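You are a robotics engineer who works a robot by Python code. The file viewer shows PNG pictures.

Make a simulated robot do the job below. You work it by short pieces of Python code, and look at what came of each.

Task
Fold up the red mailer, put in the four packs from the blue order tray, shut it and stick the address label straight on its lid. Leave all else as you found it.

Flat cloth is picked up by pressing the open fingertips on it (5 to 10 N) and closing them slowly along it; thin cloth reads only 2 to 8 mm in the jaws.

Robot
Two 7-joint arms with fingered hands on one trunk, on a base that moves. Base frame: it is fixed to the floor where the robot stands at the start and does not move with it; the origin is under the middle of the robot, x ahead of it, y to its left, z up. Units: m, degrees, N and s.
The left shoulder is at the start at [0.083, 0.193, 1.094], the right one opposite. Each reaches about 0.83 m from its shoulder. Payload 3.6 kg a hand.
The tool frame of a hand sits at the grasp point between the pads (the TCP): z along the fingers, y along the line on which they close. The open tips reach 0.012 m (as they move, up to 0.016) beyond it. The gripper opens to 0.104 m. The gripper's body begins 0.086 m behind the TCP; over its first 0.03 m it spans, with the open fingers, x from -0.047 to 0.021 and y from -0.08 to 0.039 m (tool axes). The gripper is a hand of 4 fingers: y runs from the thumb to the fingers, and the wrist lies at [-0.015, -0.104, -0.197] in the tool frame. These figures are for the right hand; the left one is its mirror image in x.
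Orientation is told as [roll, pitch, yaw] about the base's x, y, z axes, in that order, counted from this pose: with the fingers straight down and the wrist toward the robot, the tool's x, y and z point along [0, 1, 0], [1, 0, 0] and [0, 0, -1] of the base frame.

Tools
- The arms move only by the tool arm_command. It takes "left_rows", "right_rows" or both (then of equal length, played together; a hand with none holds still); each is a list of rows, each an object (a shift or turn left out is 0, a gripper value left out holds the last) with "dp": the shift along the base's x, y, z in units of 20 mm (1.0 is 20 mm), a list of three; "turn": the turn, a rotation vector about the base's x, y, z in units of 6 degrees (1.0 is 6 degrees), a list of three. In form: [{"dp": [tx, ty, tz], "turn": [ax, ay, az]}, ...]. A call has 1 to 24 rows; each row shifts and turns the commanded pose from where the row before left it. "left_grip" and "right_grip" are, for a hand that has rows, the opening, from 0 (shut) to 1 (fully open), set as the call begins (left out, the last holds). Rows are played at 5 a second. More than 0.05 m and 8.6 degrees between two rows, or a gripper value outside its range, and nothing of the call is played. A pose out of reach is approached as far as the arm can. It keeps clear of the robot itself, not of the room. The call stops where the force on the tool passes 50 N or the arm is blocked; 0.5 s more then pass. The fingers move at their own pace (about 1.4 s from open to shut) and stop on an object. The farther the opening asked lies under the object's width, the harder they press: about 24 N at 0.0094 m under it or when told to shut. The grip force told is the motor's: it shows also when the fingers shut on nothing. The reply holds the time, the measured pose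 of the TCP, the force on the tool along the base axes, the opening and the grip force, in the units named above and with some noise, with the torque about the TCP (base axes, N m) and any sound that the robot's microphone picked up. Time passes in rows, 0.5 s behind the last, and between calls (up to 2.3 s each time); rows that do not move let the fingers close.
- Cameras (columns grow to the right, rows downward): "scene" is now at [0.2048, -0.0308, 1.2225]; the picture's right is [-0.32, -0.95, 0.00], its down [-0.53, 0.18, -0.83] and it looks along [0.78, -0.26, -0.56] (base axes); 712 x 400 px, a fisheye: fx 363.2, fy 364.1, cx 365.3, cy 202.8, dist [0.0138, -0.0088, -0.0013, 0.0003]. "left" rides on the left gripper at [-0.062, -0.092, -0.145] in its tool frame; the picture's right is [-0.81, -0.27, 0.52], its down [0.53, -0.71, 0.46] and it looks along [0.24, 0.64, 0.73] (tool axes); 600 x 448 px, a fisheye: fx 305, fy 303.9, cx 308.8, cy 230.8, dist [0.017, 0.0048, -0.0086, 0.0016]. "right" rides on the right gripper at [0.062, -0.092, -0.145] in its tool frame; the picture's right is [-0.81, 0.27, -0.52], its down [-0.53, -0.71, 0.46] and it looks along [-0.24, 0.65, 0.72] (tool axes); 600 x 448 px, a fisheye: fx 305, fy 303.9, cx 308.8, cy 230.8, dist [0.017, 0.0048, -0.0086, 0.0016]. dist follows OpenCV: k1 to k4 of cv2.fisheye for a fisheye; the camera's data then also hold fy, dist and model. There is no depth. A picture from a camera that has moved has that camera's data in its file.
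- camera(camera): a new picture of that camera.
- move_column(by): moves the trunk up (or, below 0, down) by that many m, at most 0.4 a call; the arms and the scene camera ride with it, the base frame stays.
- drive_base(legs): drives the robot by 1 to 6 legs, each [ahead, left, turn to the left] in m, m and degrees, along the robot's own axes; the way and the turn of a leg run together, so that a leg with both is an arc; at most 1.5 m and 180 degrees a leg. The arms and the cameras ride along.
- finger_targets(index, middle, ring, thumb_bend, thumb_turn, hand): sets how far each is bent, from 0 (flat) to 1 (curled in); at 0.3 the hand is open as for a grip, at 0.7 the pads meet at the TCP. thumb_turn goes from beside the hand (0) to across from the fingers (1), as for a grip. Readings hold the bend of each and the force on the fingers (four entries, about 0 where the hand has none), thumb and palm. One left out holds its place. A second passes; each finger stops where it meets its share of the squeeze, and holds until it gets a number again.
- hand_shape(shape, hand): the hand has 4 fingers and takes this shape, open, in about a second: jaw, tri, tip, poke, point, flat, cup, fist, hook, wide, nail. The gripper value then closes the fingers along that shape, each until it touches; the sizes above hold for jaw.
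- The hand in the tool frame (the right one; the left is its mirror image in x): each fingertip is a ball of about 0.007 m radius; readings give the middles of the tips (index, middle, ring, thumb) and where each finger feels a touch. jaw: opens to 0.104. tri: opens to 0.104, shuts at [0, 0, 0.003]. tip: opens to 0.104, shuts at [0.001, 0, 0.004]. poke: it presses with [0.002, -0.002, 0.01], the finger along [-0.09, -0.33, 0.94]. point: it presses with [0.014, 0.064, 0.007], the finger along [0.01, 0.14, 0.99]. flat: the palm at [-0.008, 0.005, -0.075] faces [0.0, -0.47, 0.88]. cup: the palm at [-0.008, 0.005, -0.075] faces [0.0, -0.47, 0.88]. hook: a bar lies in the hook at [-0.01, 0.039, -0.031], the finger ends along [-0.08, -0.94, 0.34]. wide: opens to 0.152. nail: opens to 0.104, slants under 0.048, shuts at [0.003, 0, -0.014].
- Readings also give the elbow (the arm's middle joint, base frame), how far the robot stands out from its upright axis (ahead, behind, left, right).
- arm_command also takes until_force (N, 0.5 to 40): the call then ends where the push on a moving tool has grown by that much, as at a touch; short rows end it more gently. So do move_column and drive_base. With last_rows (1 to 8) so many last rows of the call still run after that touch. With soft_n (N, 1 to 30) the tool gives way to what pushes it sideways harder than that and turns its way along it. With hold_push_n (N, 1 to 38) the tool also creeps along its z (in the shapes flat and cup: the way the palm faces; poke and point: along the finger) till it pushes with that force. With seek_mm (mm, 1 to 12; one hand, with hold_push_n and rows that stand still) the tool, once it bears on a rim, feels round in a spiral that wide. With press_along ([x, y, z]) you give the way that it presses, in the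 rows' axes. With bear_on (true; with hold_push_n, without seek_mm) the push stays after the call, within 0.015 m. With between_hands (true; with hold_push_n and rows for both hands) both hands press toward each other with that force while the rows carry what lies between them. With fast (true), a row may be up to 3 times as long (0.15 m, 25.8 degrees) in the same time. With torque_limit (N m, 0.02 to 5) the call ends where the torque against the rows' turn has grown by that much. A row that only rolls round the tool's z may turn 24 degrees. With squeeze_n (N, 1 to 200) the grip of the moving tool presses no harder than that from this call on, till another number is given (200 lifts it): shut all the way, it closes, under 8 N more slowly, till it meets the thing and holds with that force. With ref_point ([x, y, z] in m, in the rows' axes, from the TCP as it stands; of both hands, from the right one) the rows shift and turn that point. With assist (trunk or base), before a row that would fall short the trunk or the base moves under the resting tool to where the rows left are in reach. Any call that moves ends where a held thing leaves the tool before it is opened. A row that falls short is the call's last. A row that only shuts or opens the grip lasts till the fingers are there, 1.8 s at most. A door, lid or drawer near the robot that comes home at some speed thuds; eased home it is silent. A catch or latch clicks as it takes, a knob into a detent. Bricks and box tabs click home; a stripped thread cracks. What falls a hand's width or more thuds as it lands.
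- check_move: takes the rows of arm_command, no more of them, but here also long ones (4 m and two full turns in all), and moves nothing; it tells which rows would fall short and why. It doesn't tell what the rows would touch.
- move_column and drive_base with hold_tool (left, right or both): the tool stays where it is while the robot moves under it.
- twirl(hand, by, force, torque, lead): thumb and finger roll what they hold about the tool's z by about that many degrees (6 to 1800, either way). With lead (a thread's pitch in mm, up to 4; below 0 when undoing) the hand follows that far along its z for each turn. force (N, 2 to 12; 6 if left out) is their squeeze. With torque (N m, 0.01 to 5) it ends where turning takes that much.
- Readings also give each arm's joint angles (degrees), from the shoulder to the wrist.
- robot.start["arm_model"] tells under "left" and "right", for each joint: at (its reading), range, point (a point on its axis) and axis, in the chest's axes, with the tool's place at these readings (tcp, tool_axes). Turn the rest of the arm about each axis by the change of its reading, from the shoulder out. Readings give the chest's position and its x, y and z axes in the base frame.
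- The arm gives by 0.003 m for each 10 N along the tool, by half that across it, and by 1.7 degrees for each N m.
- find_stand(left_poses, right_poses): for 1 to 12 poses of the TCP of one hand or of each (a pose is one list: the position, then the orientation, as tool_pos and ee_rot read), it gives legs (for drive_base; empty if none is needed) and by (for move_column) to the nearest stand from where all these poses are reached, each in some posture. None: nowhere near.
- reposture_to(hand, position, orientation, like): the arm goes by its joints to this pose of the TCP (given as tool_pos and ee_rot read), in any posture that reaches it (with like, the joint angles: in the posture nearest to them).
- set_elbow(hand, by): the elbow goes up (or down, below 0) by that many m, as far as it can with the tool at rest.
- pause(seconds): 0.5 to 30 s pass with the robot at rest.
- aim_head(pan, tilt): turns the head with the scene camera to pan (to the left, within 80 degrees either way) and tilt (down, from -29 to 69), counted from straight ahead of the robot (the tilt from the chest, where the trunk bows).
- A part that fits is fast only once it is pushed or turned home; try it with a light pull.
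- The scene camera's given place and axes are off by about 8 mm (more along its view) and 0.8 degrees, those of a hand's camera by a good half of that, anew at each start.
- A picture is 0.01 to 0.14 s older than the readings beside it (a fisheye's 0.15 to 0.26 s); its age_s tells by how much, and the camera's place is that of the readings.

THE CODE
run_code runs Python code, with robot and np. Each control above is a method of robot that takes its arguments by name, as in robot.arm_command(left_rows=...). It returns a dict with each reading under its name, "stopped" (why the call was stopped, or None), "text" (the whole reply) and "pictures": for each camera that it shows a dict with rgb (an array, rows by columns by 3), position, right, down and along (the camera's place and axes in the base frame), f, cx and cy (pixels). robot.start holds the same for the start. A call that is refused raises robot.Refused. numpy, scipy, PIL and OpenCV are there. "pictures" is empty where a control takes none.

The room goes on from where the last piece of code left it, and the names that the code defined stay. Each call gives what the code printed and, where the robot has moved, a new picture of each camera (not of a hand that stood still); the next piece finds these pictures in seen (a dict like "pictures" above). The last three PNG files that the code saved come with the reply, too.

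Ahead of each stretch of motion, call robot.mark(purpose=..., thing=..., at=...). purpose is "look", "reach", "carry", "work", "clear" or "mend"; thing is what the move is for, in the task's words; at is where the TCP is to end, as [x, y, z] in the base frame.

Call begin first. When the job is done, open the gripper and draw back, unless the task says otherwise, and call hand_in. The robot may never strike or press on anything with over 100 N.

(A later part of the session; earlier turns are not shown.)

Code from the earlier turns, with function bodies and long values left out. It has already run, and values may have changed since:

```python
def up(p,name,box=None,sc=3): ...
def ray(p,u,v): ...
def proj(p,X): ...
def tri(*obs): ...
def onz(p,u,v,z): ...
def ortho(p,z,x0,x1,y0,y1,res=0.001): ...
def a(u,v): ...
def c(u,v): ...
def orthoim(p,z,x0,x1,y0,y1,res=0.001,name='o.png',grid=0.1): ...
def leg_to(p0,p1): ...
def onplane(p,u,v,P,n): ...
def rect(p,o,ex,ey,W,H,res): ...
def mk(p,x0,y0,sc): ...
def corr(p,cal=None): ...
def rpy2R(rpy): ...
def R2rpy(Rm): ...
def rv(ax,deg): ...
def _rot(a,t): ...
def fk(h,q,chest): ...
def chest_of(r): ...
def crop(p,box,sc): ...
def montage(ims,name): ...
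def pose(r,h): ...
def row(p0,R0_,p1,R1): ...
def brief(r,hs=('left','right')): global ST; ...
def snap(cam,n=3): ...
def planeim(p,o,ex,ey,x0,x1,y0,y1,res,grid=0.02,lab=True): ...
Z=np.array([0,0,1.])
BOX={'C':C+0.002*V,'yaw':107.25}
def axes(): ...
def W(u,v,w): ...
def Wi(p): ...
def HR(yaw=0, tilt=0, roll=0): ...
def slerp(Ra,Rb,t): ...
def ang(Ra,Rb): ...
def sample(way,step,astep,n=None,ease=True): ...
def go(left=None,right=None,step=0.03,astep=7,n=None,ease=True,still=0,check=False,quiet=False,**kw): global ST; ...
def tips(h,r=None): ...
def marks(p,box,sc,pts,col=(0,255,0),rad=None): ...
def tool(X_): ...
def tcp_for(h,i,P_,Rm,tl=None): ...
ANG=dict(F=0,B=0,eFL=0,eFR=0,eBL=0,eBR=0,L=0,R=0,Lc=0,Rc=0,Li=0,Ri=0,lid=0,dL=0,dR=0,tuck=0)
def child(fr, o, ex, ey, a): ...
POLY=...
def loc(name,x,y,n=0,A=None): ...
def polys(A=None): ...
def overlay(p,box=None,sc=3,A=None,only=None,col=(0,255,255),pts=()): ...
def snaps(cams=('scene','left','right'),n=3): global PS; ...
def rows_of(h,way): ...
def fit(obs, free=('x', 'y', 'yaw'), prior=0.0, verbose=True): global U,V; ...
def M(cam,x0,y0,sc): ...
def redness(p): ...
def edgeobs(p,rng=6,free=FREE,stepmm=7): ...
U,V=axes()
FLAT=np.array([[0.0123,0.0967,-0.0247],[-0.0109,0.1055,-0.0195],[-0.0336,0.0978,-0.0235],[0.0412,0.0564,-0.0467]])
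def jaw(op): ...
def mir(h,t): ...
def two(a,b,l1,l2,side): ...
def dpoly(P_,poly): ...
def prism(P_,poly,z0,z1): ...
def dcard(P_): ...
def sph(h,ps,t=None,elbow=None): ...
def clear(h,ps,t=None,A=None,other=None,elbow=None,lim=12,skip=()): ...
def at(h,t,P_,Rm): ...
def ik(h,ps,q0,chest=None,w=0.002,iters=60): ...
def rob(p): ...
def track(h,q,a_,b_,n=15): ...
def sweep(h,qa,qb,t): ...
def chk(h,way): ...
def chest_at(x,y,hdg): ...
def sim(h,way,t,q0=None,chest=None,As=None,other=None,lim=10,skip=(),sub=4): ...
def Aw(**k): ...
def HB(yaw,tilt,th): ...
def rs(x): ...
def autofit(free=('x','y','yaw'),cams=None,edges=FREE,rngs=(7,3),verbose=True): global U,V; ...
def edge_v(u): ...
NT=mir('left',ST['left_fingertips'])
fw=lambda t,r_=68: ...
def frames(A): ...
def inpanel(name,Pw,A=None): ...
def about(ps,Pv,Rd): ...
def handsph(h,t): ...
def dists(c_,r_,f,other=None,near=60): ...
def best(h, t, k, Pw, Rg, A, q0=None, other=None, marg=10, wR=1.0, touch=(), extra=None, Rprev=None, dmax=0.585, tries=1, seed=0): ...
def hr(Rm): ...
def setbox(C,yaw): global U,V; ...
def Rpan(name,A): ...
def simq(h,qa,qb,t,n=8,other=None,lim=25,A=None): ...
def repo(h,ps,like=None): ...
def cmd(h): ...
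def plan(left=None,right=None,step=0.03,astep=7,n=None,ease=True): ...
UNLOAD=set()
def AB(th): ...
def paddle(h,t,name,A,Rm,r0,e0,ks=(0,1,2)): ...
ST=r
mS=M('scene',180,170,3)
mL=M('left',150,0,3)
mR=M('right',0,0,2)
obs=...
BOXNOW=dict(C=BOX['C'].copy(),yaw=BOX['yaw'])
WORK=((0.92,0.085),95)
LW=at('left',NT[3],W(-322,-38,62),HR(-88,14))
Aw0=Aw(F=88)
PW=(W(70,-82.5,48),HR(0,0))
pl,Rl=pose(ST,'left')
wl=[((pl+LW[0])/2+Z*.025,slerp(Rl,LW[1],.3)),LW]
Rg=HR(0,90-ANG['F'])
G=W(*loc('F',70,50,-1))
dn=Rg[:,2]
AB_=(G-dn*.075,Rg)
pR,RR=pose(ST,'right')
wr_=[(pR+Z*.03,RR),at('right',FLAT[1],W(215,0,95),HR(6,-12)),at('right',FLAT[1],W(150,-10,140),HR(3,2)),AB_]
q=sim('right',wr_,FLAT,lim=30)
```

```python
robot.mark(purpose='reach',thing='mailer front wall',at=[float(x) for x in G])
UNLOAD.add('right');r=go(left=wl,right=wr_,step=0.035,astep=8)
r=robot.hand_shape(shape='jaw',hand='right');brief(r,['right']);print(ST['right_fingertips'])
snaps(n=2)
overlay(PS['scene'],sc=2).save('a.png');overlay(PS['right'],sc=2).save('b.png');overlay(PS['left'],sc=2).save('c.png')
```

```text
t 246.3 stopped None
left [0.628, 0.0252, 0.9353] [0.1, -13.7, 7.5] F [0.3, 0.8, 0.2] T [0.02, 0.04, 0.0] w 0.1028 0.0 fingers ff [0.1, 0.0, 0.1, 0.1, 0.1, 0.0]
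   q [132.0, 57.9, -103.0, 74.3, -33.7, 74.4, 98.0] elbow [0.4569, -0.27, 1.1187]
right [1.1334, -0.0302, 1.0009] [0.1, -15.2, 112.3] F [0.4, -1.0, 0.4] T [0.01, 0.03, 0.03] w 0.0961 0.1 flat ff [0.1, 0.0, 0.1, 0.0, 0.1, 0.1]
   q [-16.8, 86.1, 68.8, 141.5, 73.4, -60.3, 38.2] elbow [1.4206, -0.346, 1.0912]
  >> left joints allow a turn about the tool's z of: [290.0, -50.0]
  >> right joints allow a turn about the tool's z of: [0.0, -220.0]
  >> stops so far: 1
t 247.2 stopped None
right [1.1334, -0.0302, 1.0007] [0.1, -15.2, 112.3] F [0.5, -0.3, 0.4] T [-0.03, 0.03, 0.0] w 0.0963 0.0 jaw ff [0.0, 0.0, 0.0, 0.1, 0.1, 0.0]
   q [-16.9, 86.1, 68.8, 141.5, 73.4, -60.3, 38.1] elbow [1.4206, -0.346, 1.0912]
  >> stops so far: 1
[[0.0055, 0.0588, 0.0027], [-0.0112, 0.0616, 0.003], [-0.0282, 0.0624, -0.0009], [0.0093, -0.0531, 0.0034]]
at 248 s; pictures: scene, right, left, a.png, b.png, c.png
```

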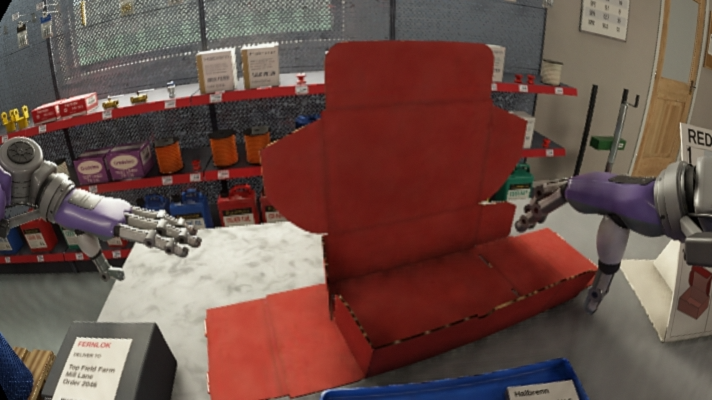

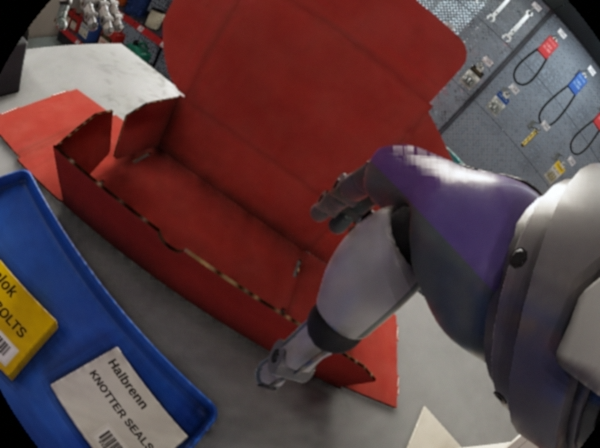

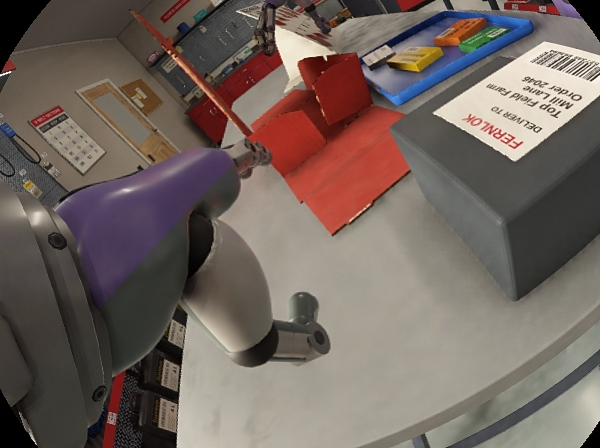

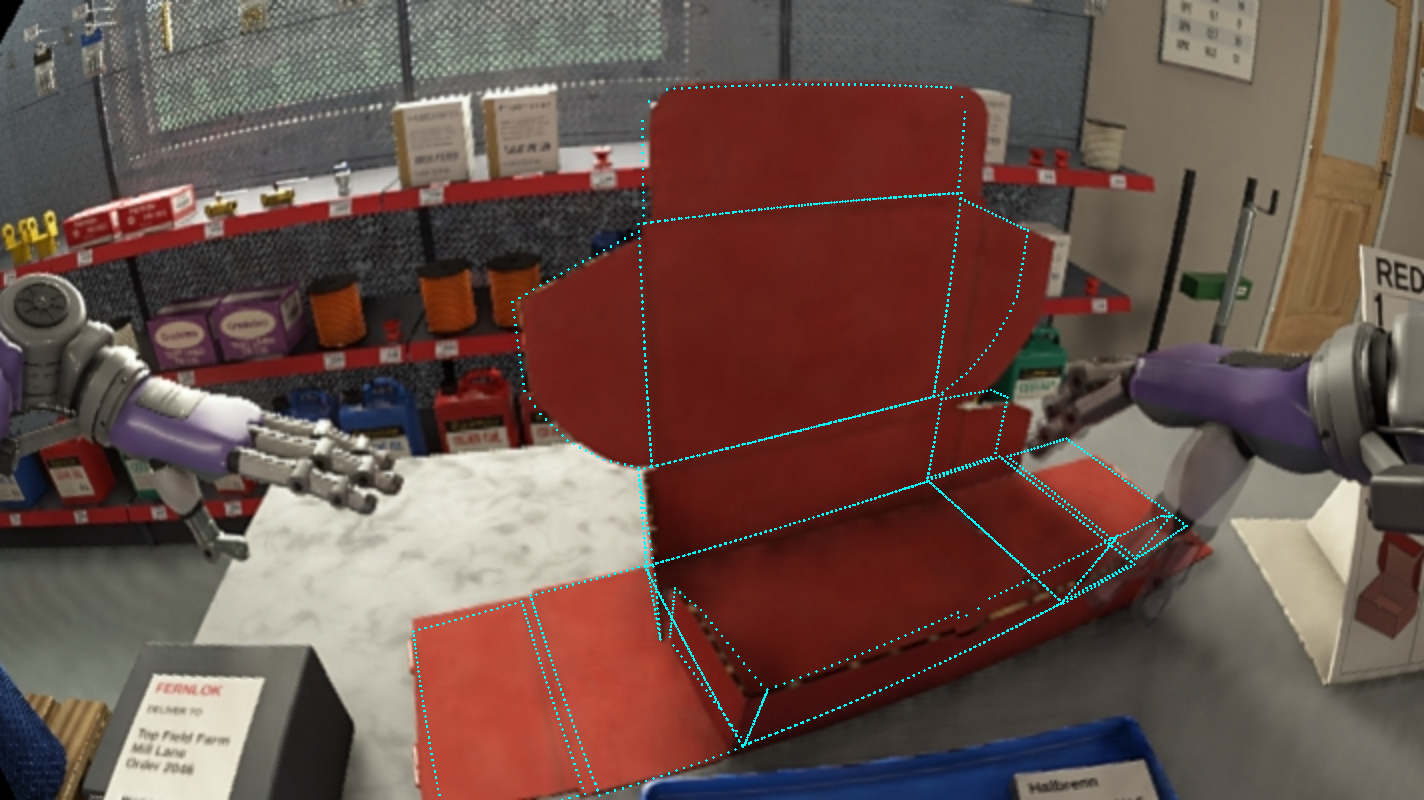

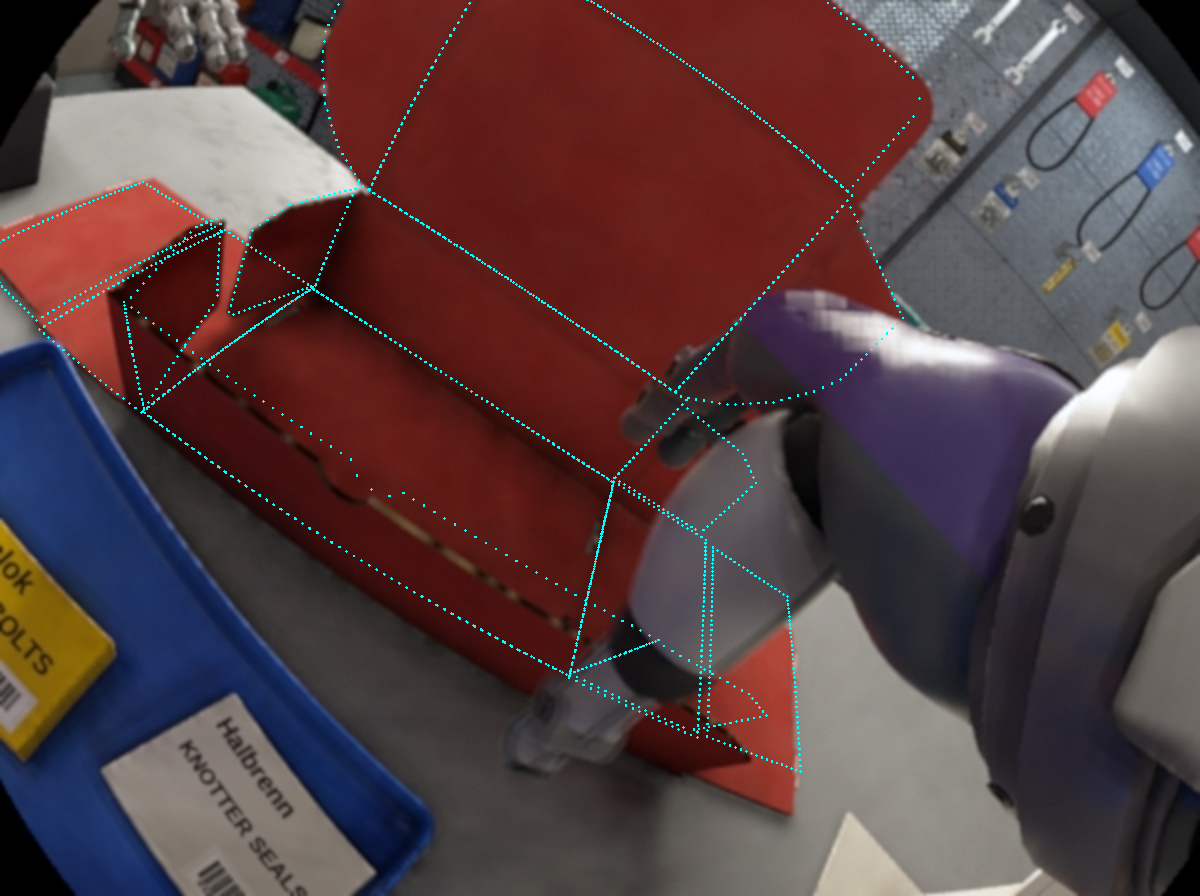

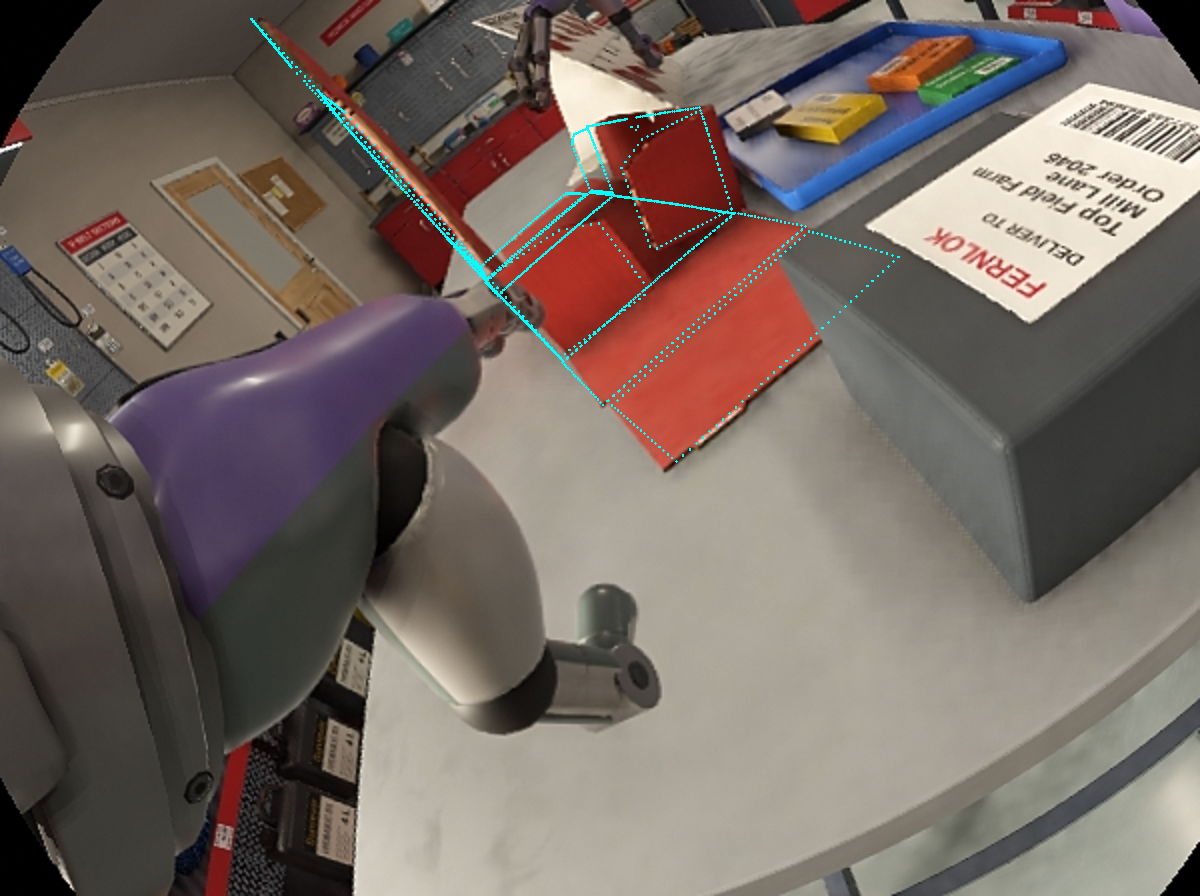

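```python
PT3=dict(PS['left'])
mS=M('scene',0,0,2);mL=M('left',0,0,2);mR=M('right',0,0,2)
obs=[(mR(793,815),'Ri',-76,77.5),(mR(752,760),'eFR',63,76.5),(mR(368,499),'F',11,81),(mR(316,455),'F',-11,81),(mR(108,291),'F',-122,81),(mR(153,177),'Li',76,77.5),(mR(224,220),'eFL',63,76.5),(mR(230,316),'eBL',7,76.5),(mR(590,550),'base',119,26),(mR(266,324),'base',-119,26),(mR(368,190),'lid',-113,1),
(mL(664,467),'Li',76,77.5),(mL(712,105),'F',-122,81),(mL(746,210),'base',-123.5,-82),(mL(252,17),'tuck',-101,69),
(mS(413,619),'Li',76,77.5),(mS(1212,551),'Ri',-76,77.5),(mS(1091,459),'Ri',76,77.5),(mS(748,695),'F',-122,81),(mS(735,750),'base',-123.5,-82),(mS(1031,409),'eBR',63,76.5),(mS(1052,240),'dR',127,73),(mS(523,300),'dL',127,73)]
fit(obs,('x','y','yaw','F','B','eFL','eBL'))
Rg=HR(0,90-ANG['F']);G=W(*loc('F',70,50,-1))
print(G,sim('right',[((pose(ST,'right')[0]+G)/2,Rg),(G,Rg)],jaw(.05),lim=30))
```

```text
{'C': array([1.0224, 0.0467, 0.8822]), 'yaw': np.float64(108.37654064291664)} {'F': np.float64(75.5), 'B': np.float64(89.6), 'eFL': np.float64(82.4), 'eBL': np.float64(81.8)} res [-0.1  0.2  0.1 -3.  -0.4 -1.6 -0.2  1.8 -0.9 -0.4 -0.   2.1 -0.4  0.7 -0.2  0.2 -0.8  1.8 -0.5  1.2  1.7  1.4 -2.   0.9 -2.7 -0.3 -1.2  0.5  1.6  0.8  2.
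  1.3 -1.3 -0.3  0.5 -2.1  1.3  1.1 -1.6  2.9 -0.3  0.8  0.1 -0.5 -2.5 -0.8]
0 [-22  89  65 144  61 -59  49] err 1 d 0.241 [ 1.42 -0.33  1.09] {'t2-F': 27, 'th-F': 27, 't3-F': 21, 't1-F': 27, 't0-F': 27}
1 [-31  90  64 144  50 -54  55] err 1 d 0.241 [ 1.42 -0.33  1.1 ] {'t2-F': 24, 'f1-F': 29, 'f2-F': 30, 'f0-F': 29, 'th-F': 26, 't3-F': 24, 't1-F': 24, 't0-F': 24, 'th-tray': 19, 't3-tray': 18}
[ 1.1187 -0.0214  0.9304] [-31.1923  90.4179  64.3846 144.      50.4356 -54.4091  55.2498]
at 248 s; pictures: none, as the robot has not moved
```

```python
Rg=HR(0,7);G=W(*loc('F',70,50,-1));print(chk('right',[(G,Rg)]))
robot.mark(purpose='reach',thing='mailer front wall',at=[float(x) for x in G])
r=go(right=[(G+Z*.04-V*.006,Rg),(G,Rg)],step=0.018,right_grip=0.42);print(ST['right_fingertips'])
r=robot.arm_command(right_rows=[{'dp':[0,0,0]}],right_grip=0.0);brief(r,['right']);print(ST['right_fingertips'],Wi(tips('right')).round())
snaps(n=2)
overlay(PS['scene'],sc=2).save('a.png');overlay(PS['right'],sc=2).save('b.png')
```

```text
every row is in reach
t 251.6 stopped None
right [1.1188, -0.0208, 0.9306] [-0.3, -7.2, 108.5] F [-0.7, 0.1, -0.5] T [0.03, 0.0, 0.0] w 0.0437 0.1 jaw ff [0.0, 0.0, 0.0, 0.0, 0.0, 0.0]
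   q [-23.7, 95.4, 60.1, 140.3, 60.9, -59.0, 52.1] elbow [1.4123, -0.3009, 1.1149]
  >> right joints allow a turn about the tool's z of: [110.0, -220.0]
  >> stops so far: 1
[[0.0055, 0.0279, 0.004], [-0.0103, 0.0298, 0.0037], [-0.0269, 0.0296, -0.0001], [0.0006, -0.0299, 0.0026]]
t 253.9 stopped None
right [1.1188, -0.0206, 0.931] [-0.4, -7.3, 108.6] F [0.0, 0.2, 1.2] T [0.04, 0.03, -0.1] w 0.0 24.0 jaw ff [13.8, 2.0, 1.7, 0.0, 16.7, 0.0]
   q [-23.7, 95.4, 60.1, 140.3, 60.9, -59.1, 52.0] elbow [1.4123, -0.3009, 1.1149]
  >> right_touch: [[0.01, -0.0004, 0.0044], [-0.0108, -0.001, 0.0044], [-0.0261, -0.0027, 0.0011], [0.0009, -0.0041, 0.002]]
  >> right joints allow a turn about the tool's z of: [110.0, -220.0]
  >> stops so far: 1
[[0.0104, 0.0039, 0.0035], [-0.0111, 0.0043, 0.0026], [-0.0284, 0.0044, -0.001], [0.0014, -0.0092, 0.0023]] [[  60.  -90.   46.]
 [  81.  -90.   47.]
 [  99.  -90.   51.]
 [  69. -103.   45.]]
at 254 s; pictures: scene, right, a.png, b.png
```

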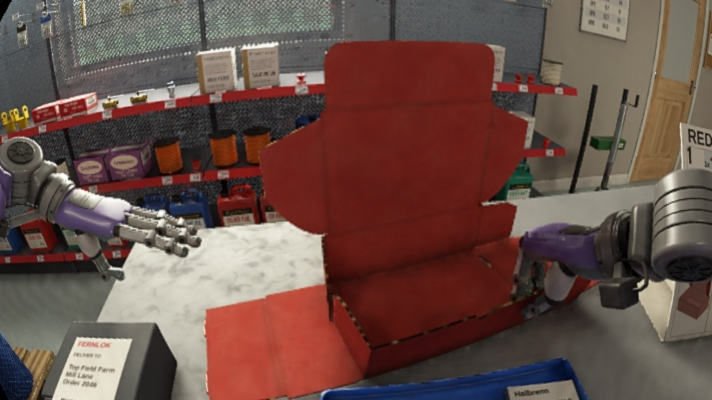

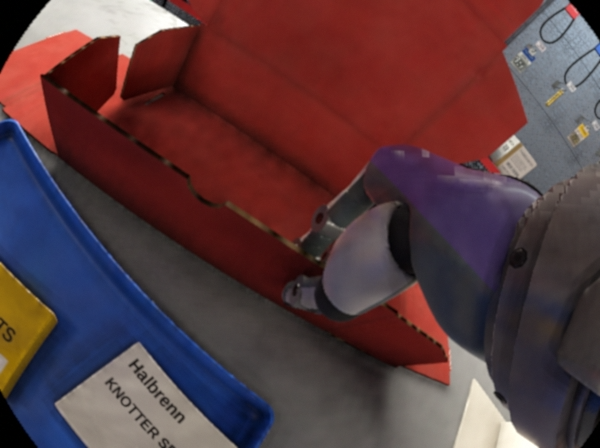

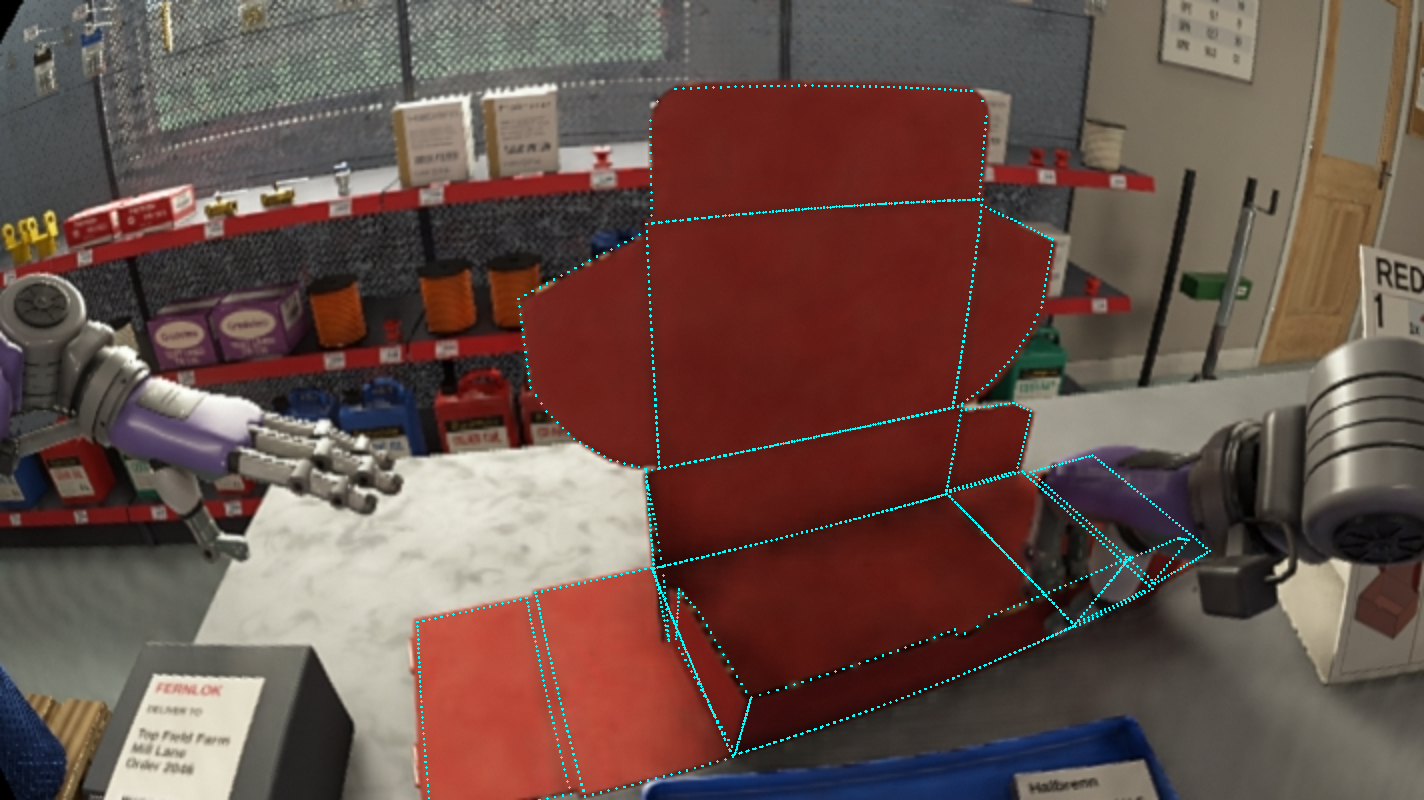

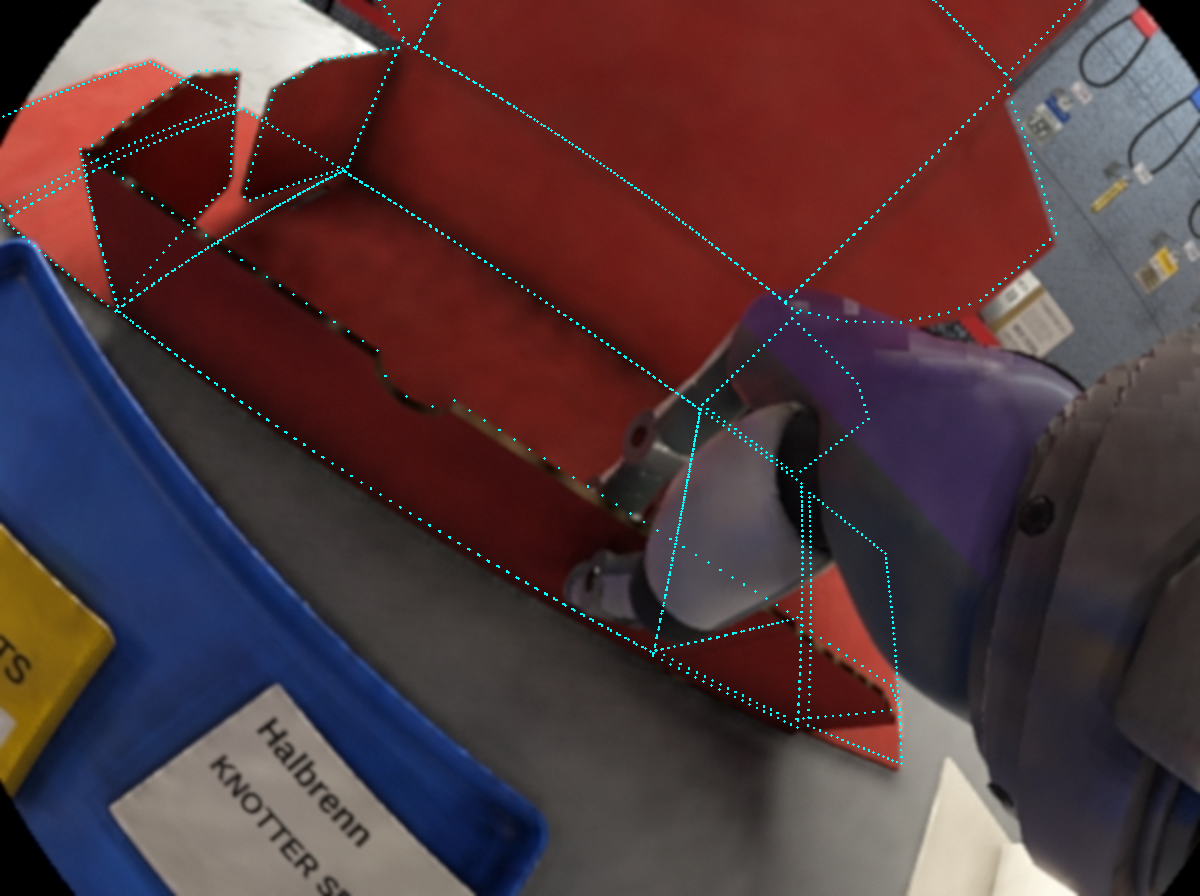

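```python
gF=inpanel('F',pose(ST,'right')[0]);print(gF)
B0=(BOX['C'][:2].copy(),BOX['yaw'],ANG['F'])
def grip_at(C,yaw,F,tilt,pit=0):
    setbox(C,yaw);return (W(*loc('F',*gF,Aw(F=F,pit=pit)))+Z*.0005,HR(0,tilt+pit))
wm=[grip_at((1.012,0.066),103,80,3),grip_at((0.975,0.083),97,84,0),grip_at(WORK[0],WORK[1],86,-3)]
sim('right',wm,jaw(.002),lim=5,skip=list(POLY),other=sph('left',pose(ST,'left'),elbow=ST['left_elbow']));print(chk('right',wm))
robot.mark(purpose='carry',thing='mailer',at=[float(x) for x in wm[-1][0]])
r=go(right=wm,step=0.014,astep=3);ANG['F']=86
snaps(n=2)
overlay(PS['scene'],sc=2).save('a.png');overlay(PS['right'],sc=2).save('b.png');overlay(PS['left'],sc=2).save('c.png')
```

```text
[70.3062 50.4412 -0.1524]
0 [-24 106  61 136  63 -63  62] err 0 d 0.278 [ 1.39 -0.26  1.14] {}
1 [-26 120  63 132  64 -68  77] err 0 d 0.296 [ 1.35 -0.2   1.17] {}
2 [-28 134  66 127  69 -71  86] err 0 d 0.319 [ 1.29 -0.16  1.2 ] {}
every row is in reach
t 256.8 stopped None
right [0.9964, 0.006, 0.932] [0.2, 3.0, 95.0] F [0.7, 0.5, 0.0] T [0.04, 0.04, -0.05] w 0.0 23.6 jaw ff [16.6, 3.5, 1.8, 0.0, 21.7, 0.0]
   q [-31.8, 132.4, 70.1, 127.4, 68.4, -73.6, 85.2] elbow [1.2974, -0.15, 1.1825]
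  >> right_touch: [[0.007, 0.0, 0.0044], [-0.0104, -0.0013, 0.0028], [-0.0259, -0.0025, 0.0002], [0.0005, -0.0028, 0.0021]]
  >> right joints allow a turn about the tool's z of: [40.0, -140.0]
  >> stops so far: 1
at 257 s; pictures: scene, right, a.png, b.png, c.png
```

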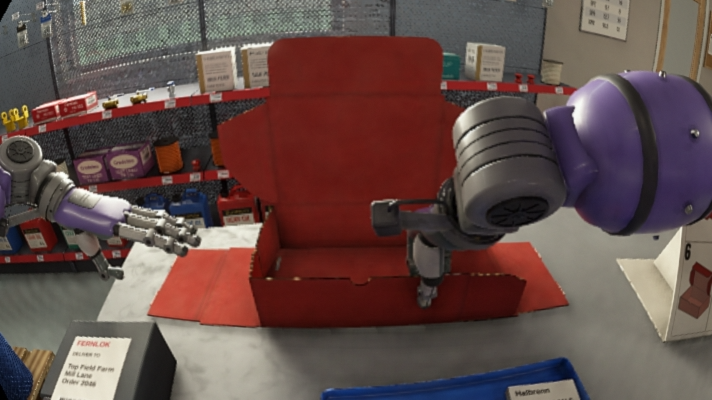

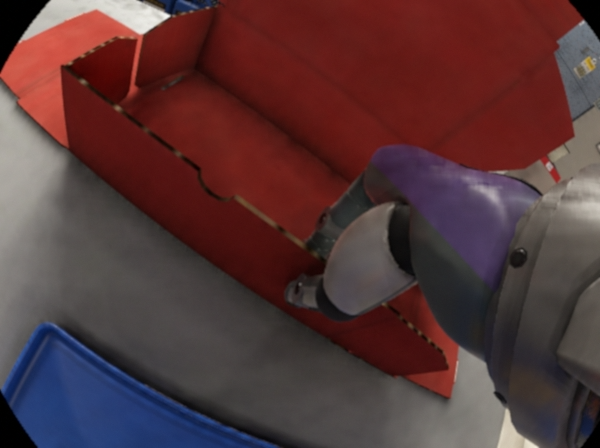

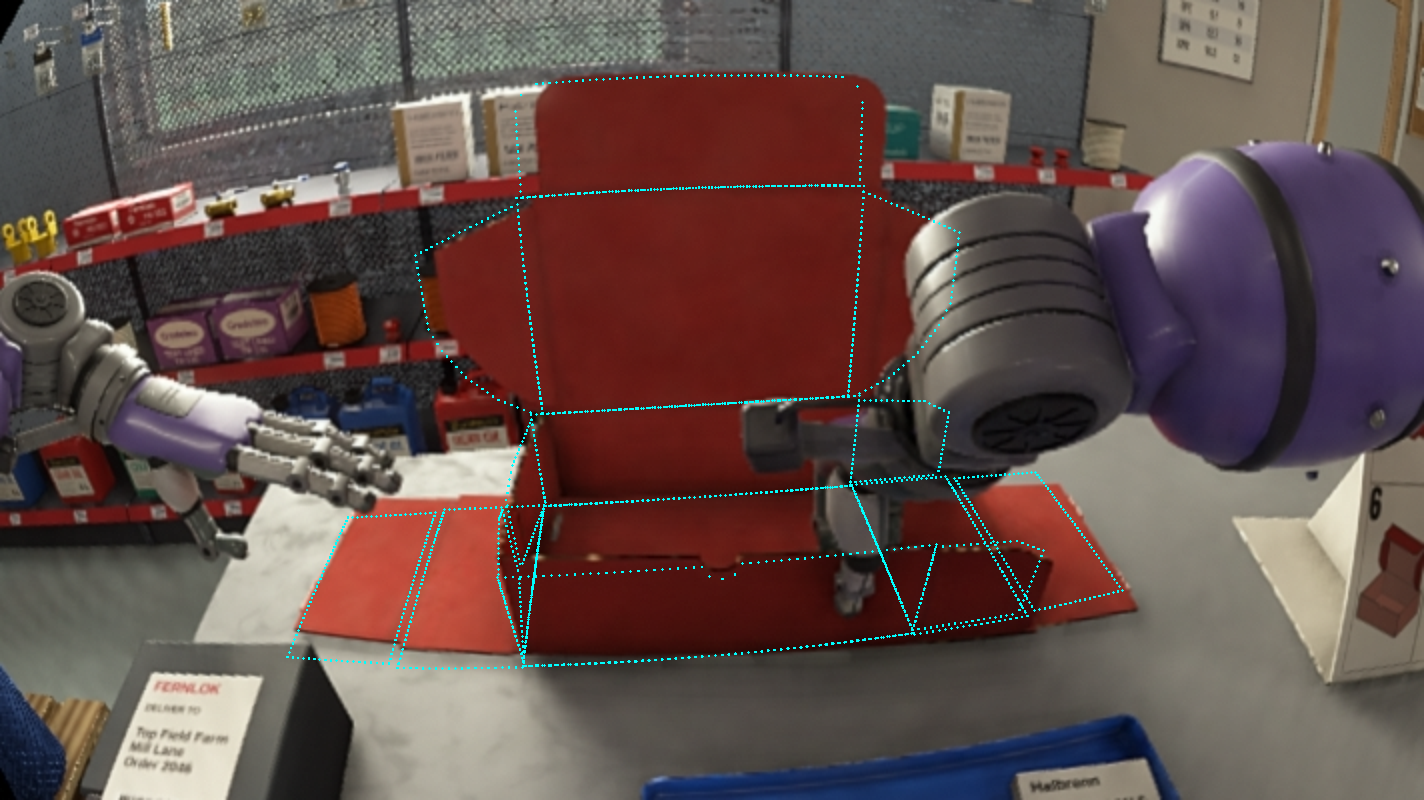

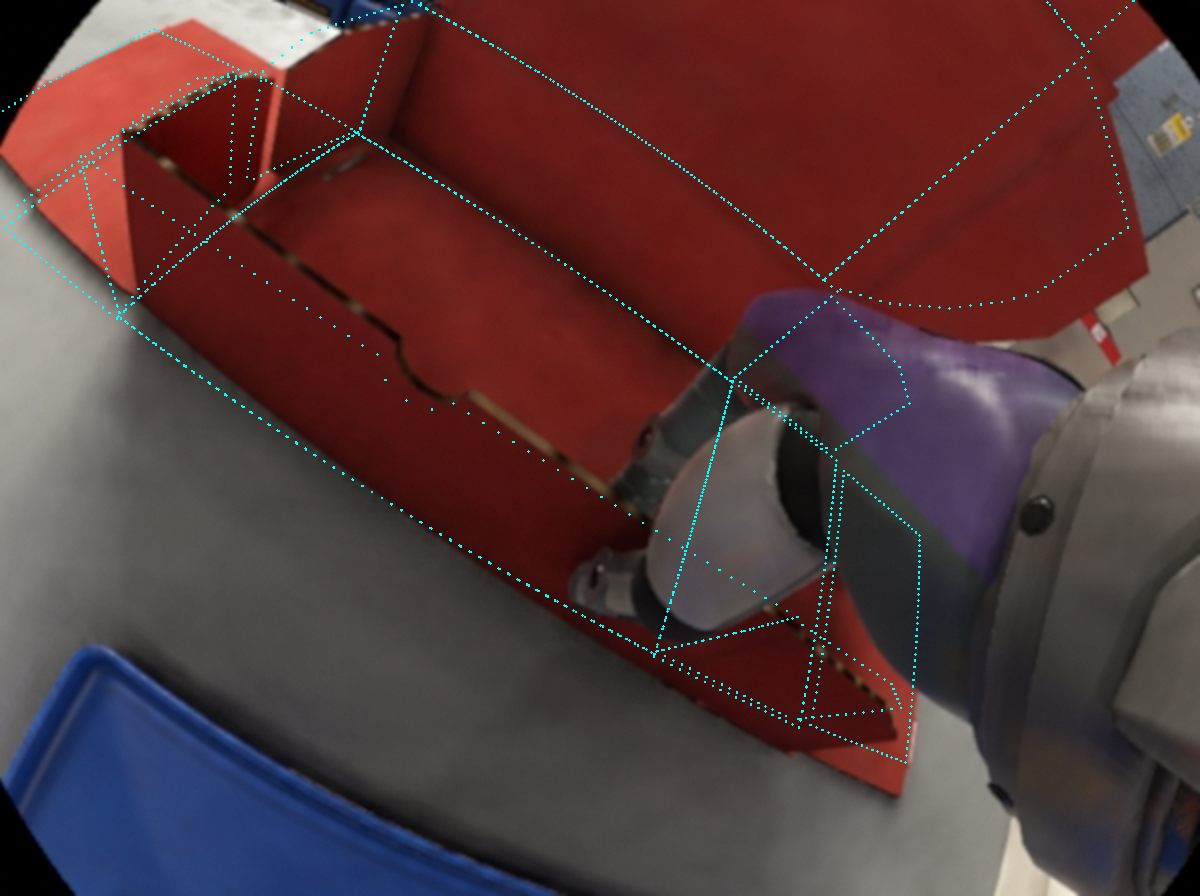

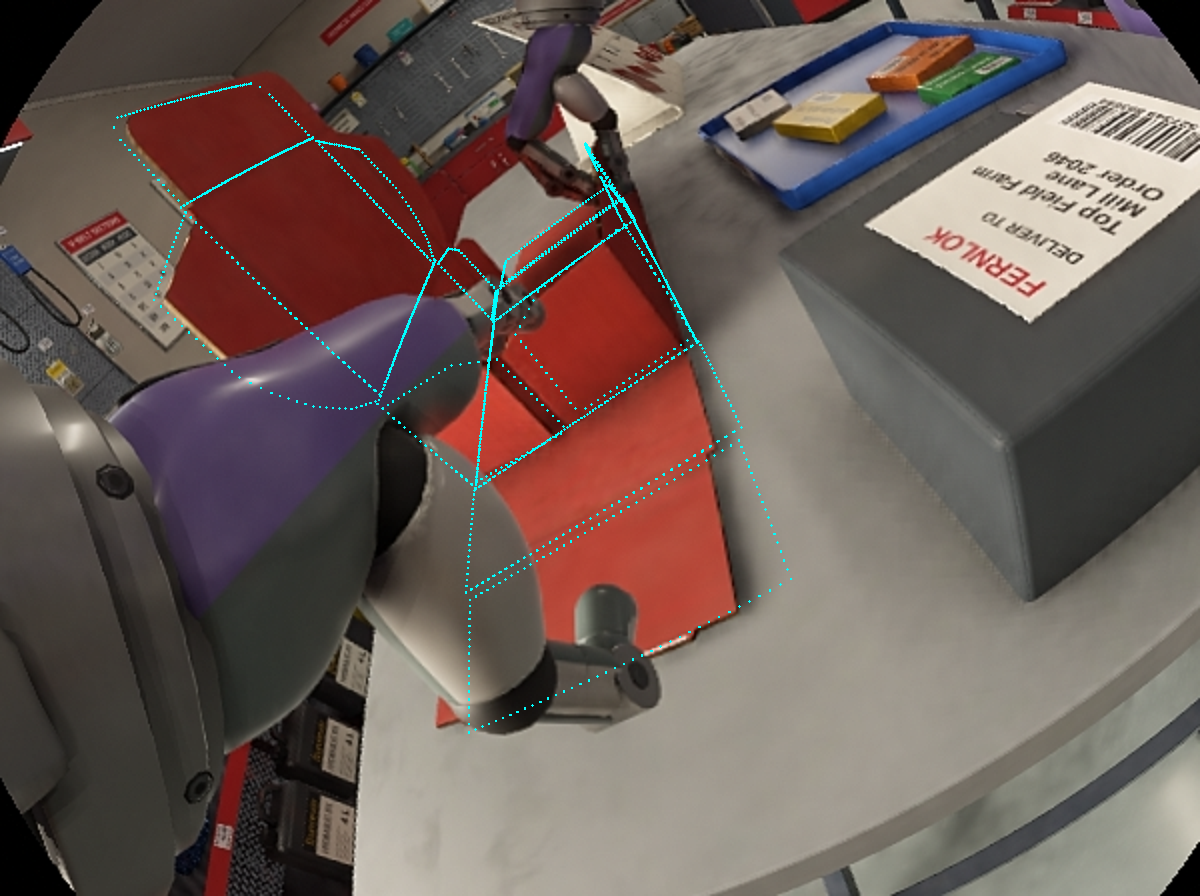

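```python
mS=M('scene',0,0,2);mL=M('left',0,0,2);mR=M('right',0,0,2)
obs=[(mR(898,796),'Ri',-76,77.5),(mR(898,736),'eFR',63,76.5),(mR(471,391),'F',11,81),(mR(400,337),'F',-11,81),(mR(122,131),'F',-122,81),(mR(192,19),'Li',76,77.5),(mR(270,78),'eFL',63,76.5),(mR(284,70),'eBL',63,76.5),(mR(325,178),'base',-119,26),(mR(1148,270),'dR',127,73),(mR(137,296),'base',-123.5,-82),
(mL(736,609),'Li',-76,77.5),(mL(437,725),'Li',76,77.5),(mL(712,449),'L',-82.5,83),(mL(607,247),'F',-122,81),(mL(690,348),'base',-123.5,-82),(mL(560,421),'eFL',7,76.5),(mL(550,431),'eBL',7,76.5),(mL(165,296),'dL',127,73),
(mS(296,630),'Li',-76,77.5),(mS(1137,608),'Ri',-76,77.5),(mS(1060,485),'Ri',76,77.5),(mS(502,555),'F',-122,81),(mS(522,652),'base',-123.5,-82),(mS(1053,560),'eFR',63,76.5),(mS(436,249),'dL',127,73)]
fit(obs,('x','y','yaw','F','B','eFL','eBL','pit','rol'))
gF=inpanel('F',pose(ST,'right')[0]);print(gF,hr(pose(ST,'right')[1]),Wi(tips('left')).round())
```

```text
{'C': array([0.9264, 0.0868, 0.8822]), 'yaw': np.float64(90.87740150692211)} {'F': np.float64(89.9), 'B': np.float64(91.5), 'eFL': np.float64(81.2), 'eBL': np.float64(79.6), 'pit': np.float64(-0.1), 'rol': np.float64(-0.2)} res [ 0.4  0.5 -0.6 -3.2 -2.  -0.9 -2.   0.1  0.4  0.2  0.3  1.6 -0.2 -0.1  0.4  1.  -2.   1.4  3.2 -0.1 -0.1  2.6 -1.8 -2.7 -0.9 -2.4 -1.6 -2.6 -5.8 -4.8 -4.2
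  1.3  1.9 -0.7 -0.2  1.6 -2.7  0.5  1.3  1.1 -1.3  0.7 -2.1 -0.2  0.4  1.5  1.6  0.8 -1.9  0.2 -0.1  0.2]
[68.5977 50.4128 -0.1126] [ 4 -3  0] [[-211.  -59.  100.]
 [-202.  -36.   98.]
 [-214.  -15.   99.]
 [-322.  -61.   62.]]
at 257 s; pictures: none, as the robot has not moved
```

```python
ANG.update(pit=0,rol=0,B=91,F=90)
pR0,RR0=pose(ST,'right')
def tilted(ps,a):return about(ps,W(0,83,-2),rv(U,-a))
wt=[tilted((pR0,RR0),a) for a in(5,10,15)]
At=Aw(pit=15)
sim('right',wt,jaw(.002),As=[Aw(pit=a) for a in(5,10,15)],lim=5,skip=['F']);print(chk('right',wt))
Re=HR(-90,22)
ent=[at('left',NT[3],W(-314,-38,36),Re),at('left',NT[3],W(-310,-38,13),Re),at('left',NT[3],W(-277,-38,13),Re)]
q=sim('left',ent,NT,As=[At]*3,lim=22)
def AL(L,psi,**k):return Aw(L=L,Lc=psi/2,Li=psi/2,eFL=max(ANG['eFL'],min(90,50+L*.5)),eBL=max(ANG['eBL'],min(90,50+L*.5)),**k)
st=[(7,5,22),(20,14,24),(35,20,26),(50,20,26),(65,20,24),(80,20,22),(90,26,18),(90,50,12),(90,75,6),(86,100,0),(80,122,-4)]
As=[AL(L_,p_) for L_,p_,t_ in st];oH=sph('right',(pR0,RR0),elbow=ST['right_elbow'])
w1=[at('left',NT[3],W(*loc('Li',-35,63,-10,A)),HR(-90,t_)) for A,(L_,p_,t_) in zip(As,st)]
sim('left',w1,NT,q0=q,As=As,other=oH,lim=22);print([Wi(w[0]+w[1]@mir('left',NT[3])).round() for w in w1]);print(chk('left',ent+w1))
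```

```text
0 [-31 133  72 122  77 -74  79] err 0 d 0.344 [ 1.29 -0.15  1.19] {}
1 [-30 135  73 115  85 -75  72] err 0 d 0.371 [ 1.29 -0.15  1.19] {}
2 [-30 137  74 108  93 -78  66] err 0 d 0.400 [ 1.28 -0.14  1.2 ] {}
every row is in reach
0 [123  50 -98  58 -26  84  86] err 0 d 0.553 [ 0.48 -0.23  1.09] {'t3-Li': 16}
1 [121  49 -99  58 -26  82  84] err 0 d 0.553 [ 0.49 -0.23  1.08] {'t0-L': 22, 't0-Lc': 22, 't3-Li': 17, 'th-table': 2, 't3-table': 7}
2 [121  49 -99  64 -26  76  87] err 0 d 0.539 [ 0.49 -0.23  1.08] {'t0-L': 22, 'th-Li': 8, 't3-Li': 9, 'th-table': 2, 't3-table': 7}
0 [121  48 -99  63 -26  77  87] err 0 d 0.541 [ 0.49 -0.22  1.08] {'t1-eFL': 19, 'th-Li': 4, 't3-Li': 0, 'th-table': 4, 't3-table': 9}
1 [125  49 -98  66 -25  78  91] err 0 d 0.536 [ 0.49 -0.23  1.1 ] {'th-Li': 8, 't3-Li': 0}
2 [128  48 -96  69 -23  76  96] err 0 d 0.528 [ 0.49 -0.22  1.11] {'th-Li': 10, 't3-Li': 0}
3 [131  47 -96  72 -24  73 101] err 0 d 0.520 [ 0.5  -0.22  1.12] {'th-Li': 11, 't3-Li': 0}
4 [135  44 -97  75 -25  70 106] err 0 d 0.512 [ 0.51 -0.21  1.14] {'th-Li': 11, 't3-Li': 0}
5 [137  40 -98  77 -27  65 111] err 0 d 0.506 [ 0.52 -0.2   1.15] {'th-Li': 11, 't3-Li': 0}
6 [ 139   35 -100   78  -29   62  115] err 0 d 0.503 [ 0.54 -0.19  1.16] {'th-Li': 10, 't3-Li': 0}
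7 [ 141   31 -103   78  -33   60  120] err 0 d 0.502 [ 0.56 -0.17  1.17] {'th-Li': 7, 't3-Li': 0}
8 [ 142   26 -106   78  -37   58  123] err 0 d 0.502 [ 0.59 -0.16  1.18] {'th-Li': 4, 't3-Li': 0, 'f1-hand': 12, 'f0-hand': 1, 't1-hand': 10, 't0-hand': -8}
9 [ 143   23 -110   78  -40   58  125] err 0 d 0.502 [ 0.6  -0.16  1.18] {'th-Li': 1, 't3-Li': 0, 'f1-hand': 9, 'f0-hand': -6, 't1-hand': 10, 't0-hand': -11}
10 [ 143   22 -113   79  -42   58  126] err 0 d 0.501 [ 0.6  -0.16  1.18] {'th-eFL': 21, 'th-Li': -3, 't3-Li': 0, 'f1-hand': 12, 'f0-hand': 3, 't1-hand': 11, 't0-hand': -2}
[array([-276.,  -35.,   15.]), array([-266.,  -35.,   59.]), array([-241.,  -35.,   98.]), array([-211.,  -35.,  125.]), array([-176.,  -35.,  144.]), array([-137.,  -35.,  153.]), array([-103.,  -35.,  151.]), array([-79., -35., 138.]), array([-61., -35., 115.]), array([-61., -35.,  91.]), array([-70., -35.,  72.])]
every row is in reach
at 257 s; pictures: scene
```

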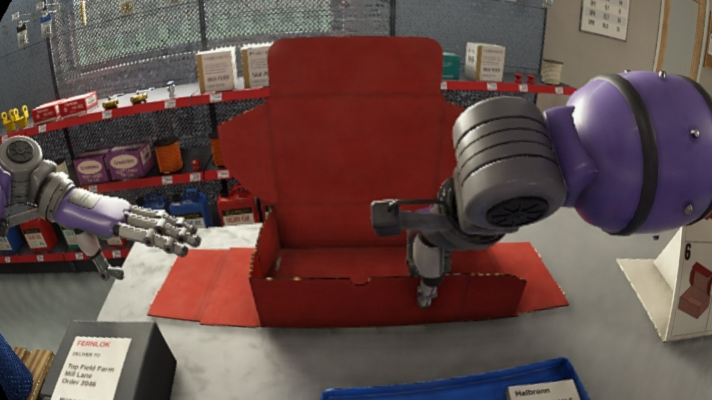

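```python
ent=[at('left',NT[3],W(-316,-42,38),HR(-89,20)),at('left',NT[3],W(-311,-38,14.5),Re),at('left',NT[3],W(-277,-38,14.5),Re)]
robot.mark(purpose='reach',thing='mailer left side wall',at=[float(x) for x in ent[-1][0]])
r=go(right=wt,left=ent[:2],step=0.012,astep=3)
snaps(n=2)
overlay(PS['scene'],sc=2,A=At).save('a.png');overlay(PS['left'],sc=2,A=At).save('c.png');print(Wi(tips('left')).round())
```

```text
t 258.5 stopped None
left [0.6413, 0.0458, 0.8917] [-0.1, -22.0, 0.4] F [-0.7, 0.6, -0.3] T [-0.02, -0.03, -0.05] w 0.1028 0.1 fingers ff [0.1, 0.0, 0.1, 0.1, 0.0, 0.1]
   q [120.6, 48.9, -97.8, 57.5, -26.5, 83.0, 83.7] elbow [0.4872, -0.2271, 1.0793]
right [0.9967, 0.0251, 0.973] [1.3, 18.2, 94.9] F [-0.5, -0.3, -0.7] T [0.01, -0.03, -0.01] w 0.0 24.0 jaw ff [16.7, 3.5, 2.0, 0.0, 21.9, 0.1]
   q [-29.6, 137.4, 73.7, 107.8, 93.2, -77.5, 65.8] elbow [1.276, -0.1441, 1.1997]
  >> right_touch: [[0.0071, -0.0005, 0.0056], [-0.0107, -0.0011, 0.0031], [-0.0271, -0.0024, 0.0002], [0.0003, -0.0032, 0.002]]
  >> left joints allow a turn about the tool's z of: [40.0, -70.0]
  >> right joints allow a turn about the tool's z of: [30.0, -110.0]
  >> stops so far: 1
[[-206.  -50.   68.]
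 [-194.  -27.   68.]
 [-204.   -6.   68.]
 [-310.  -38.   15.]]
at 259 s; pictures: scene, right, left, a.png, c.png
```

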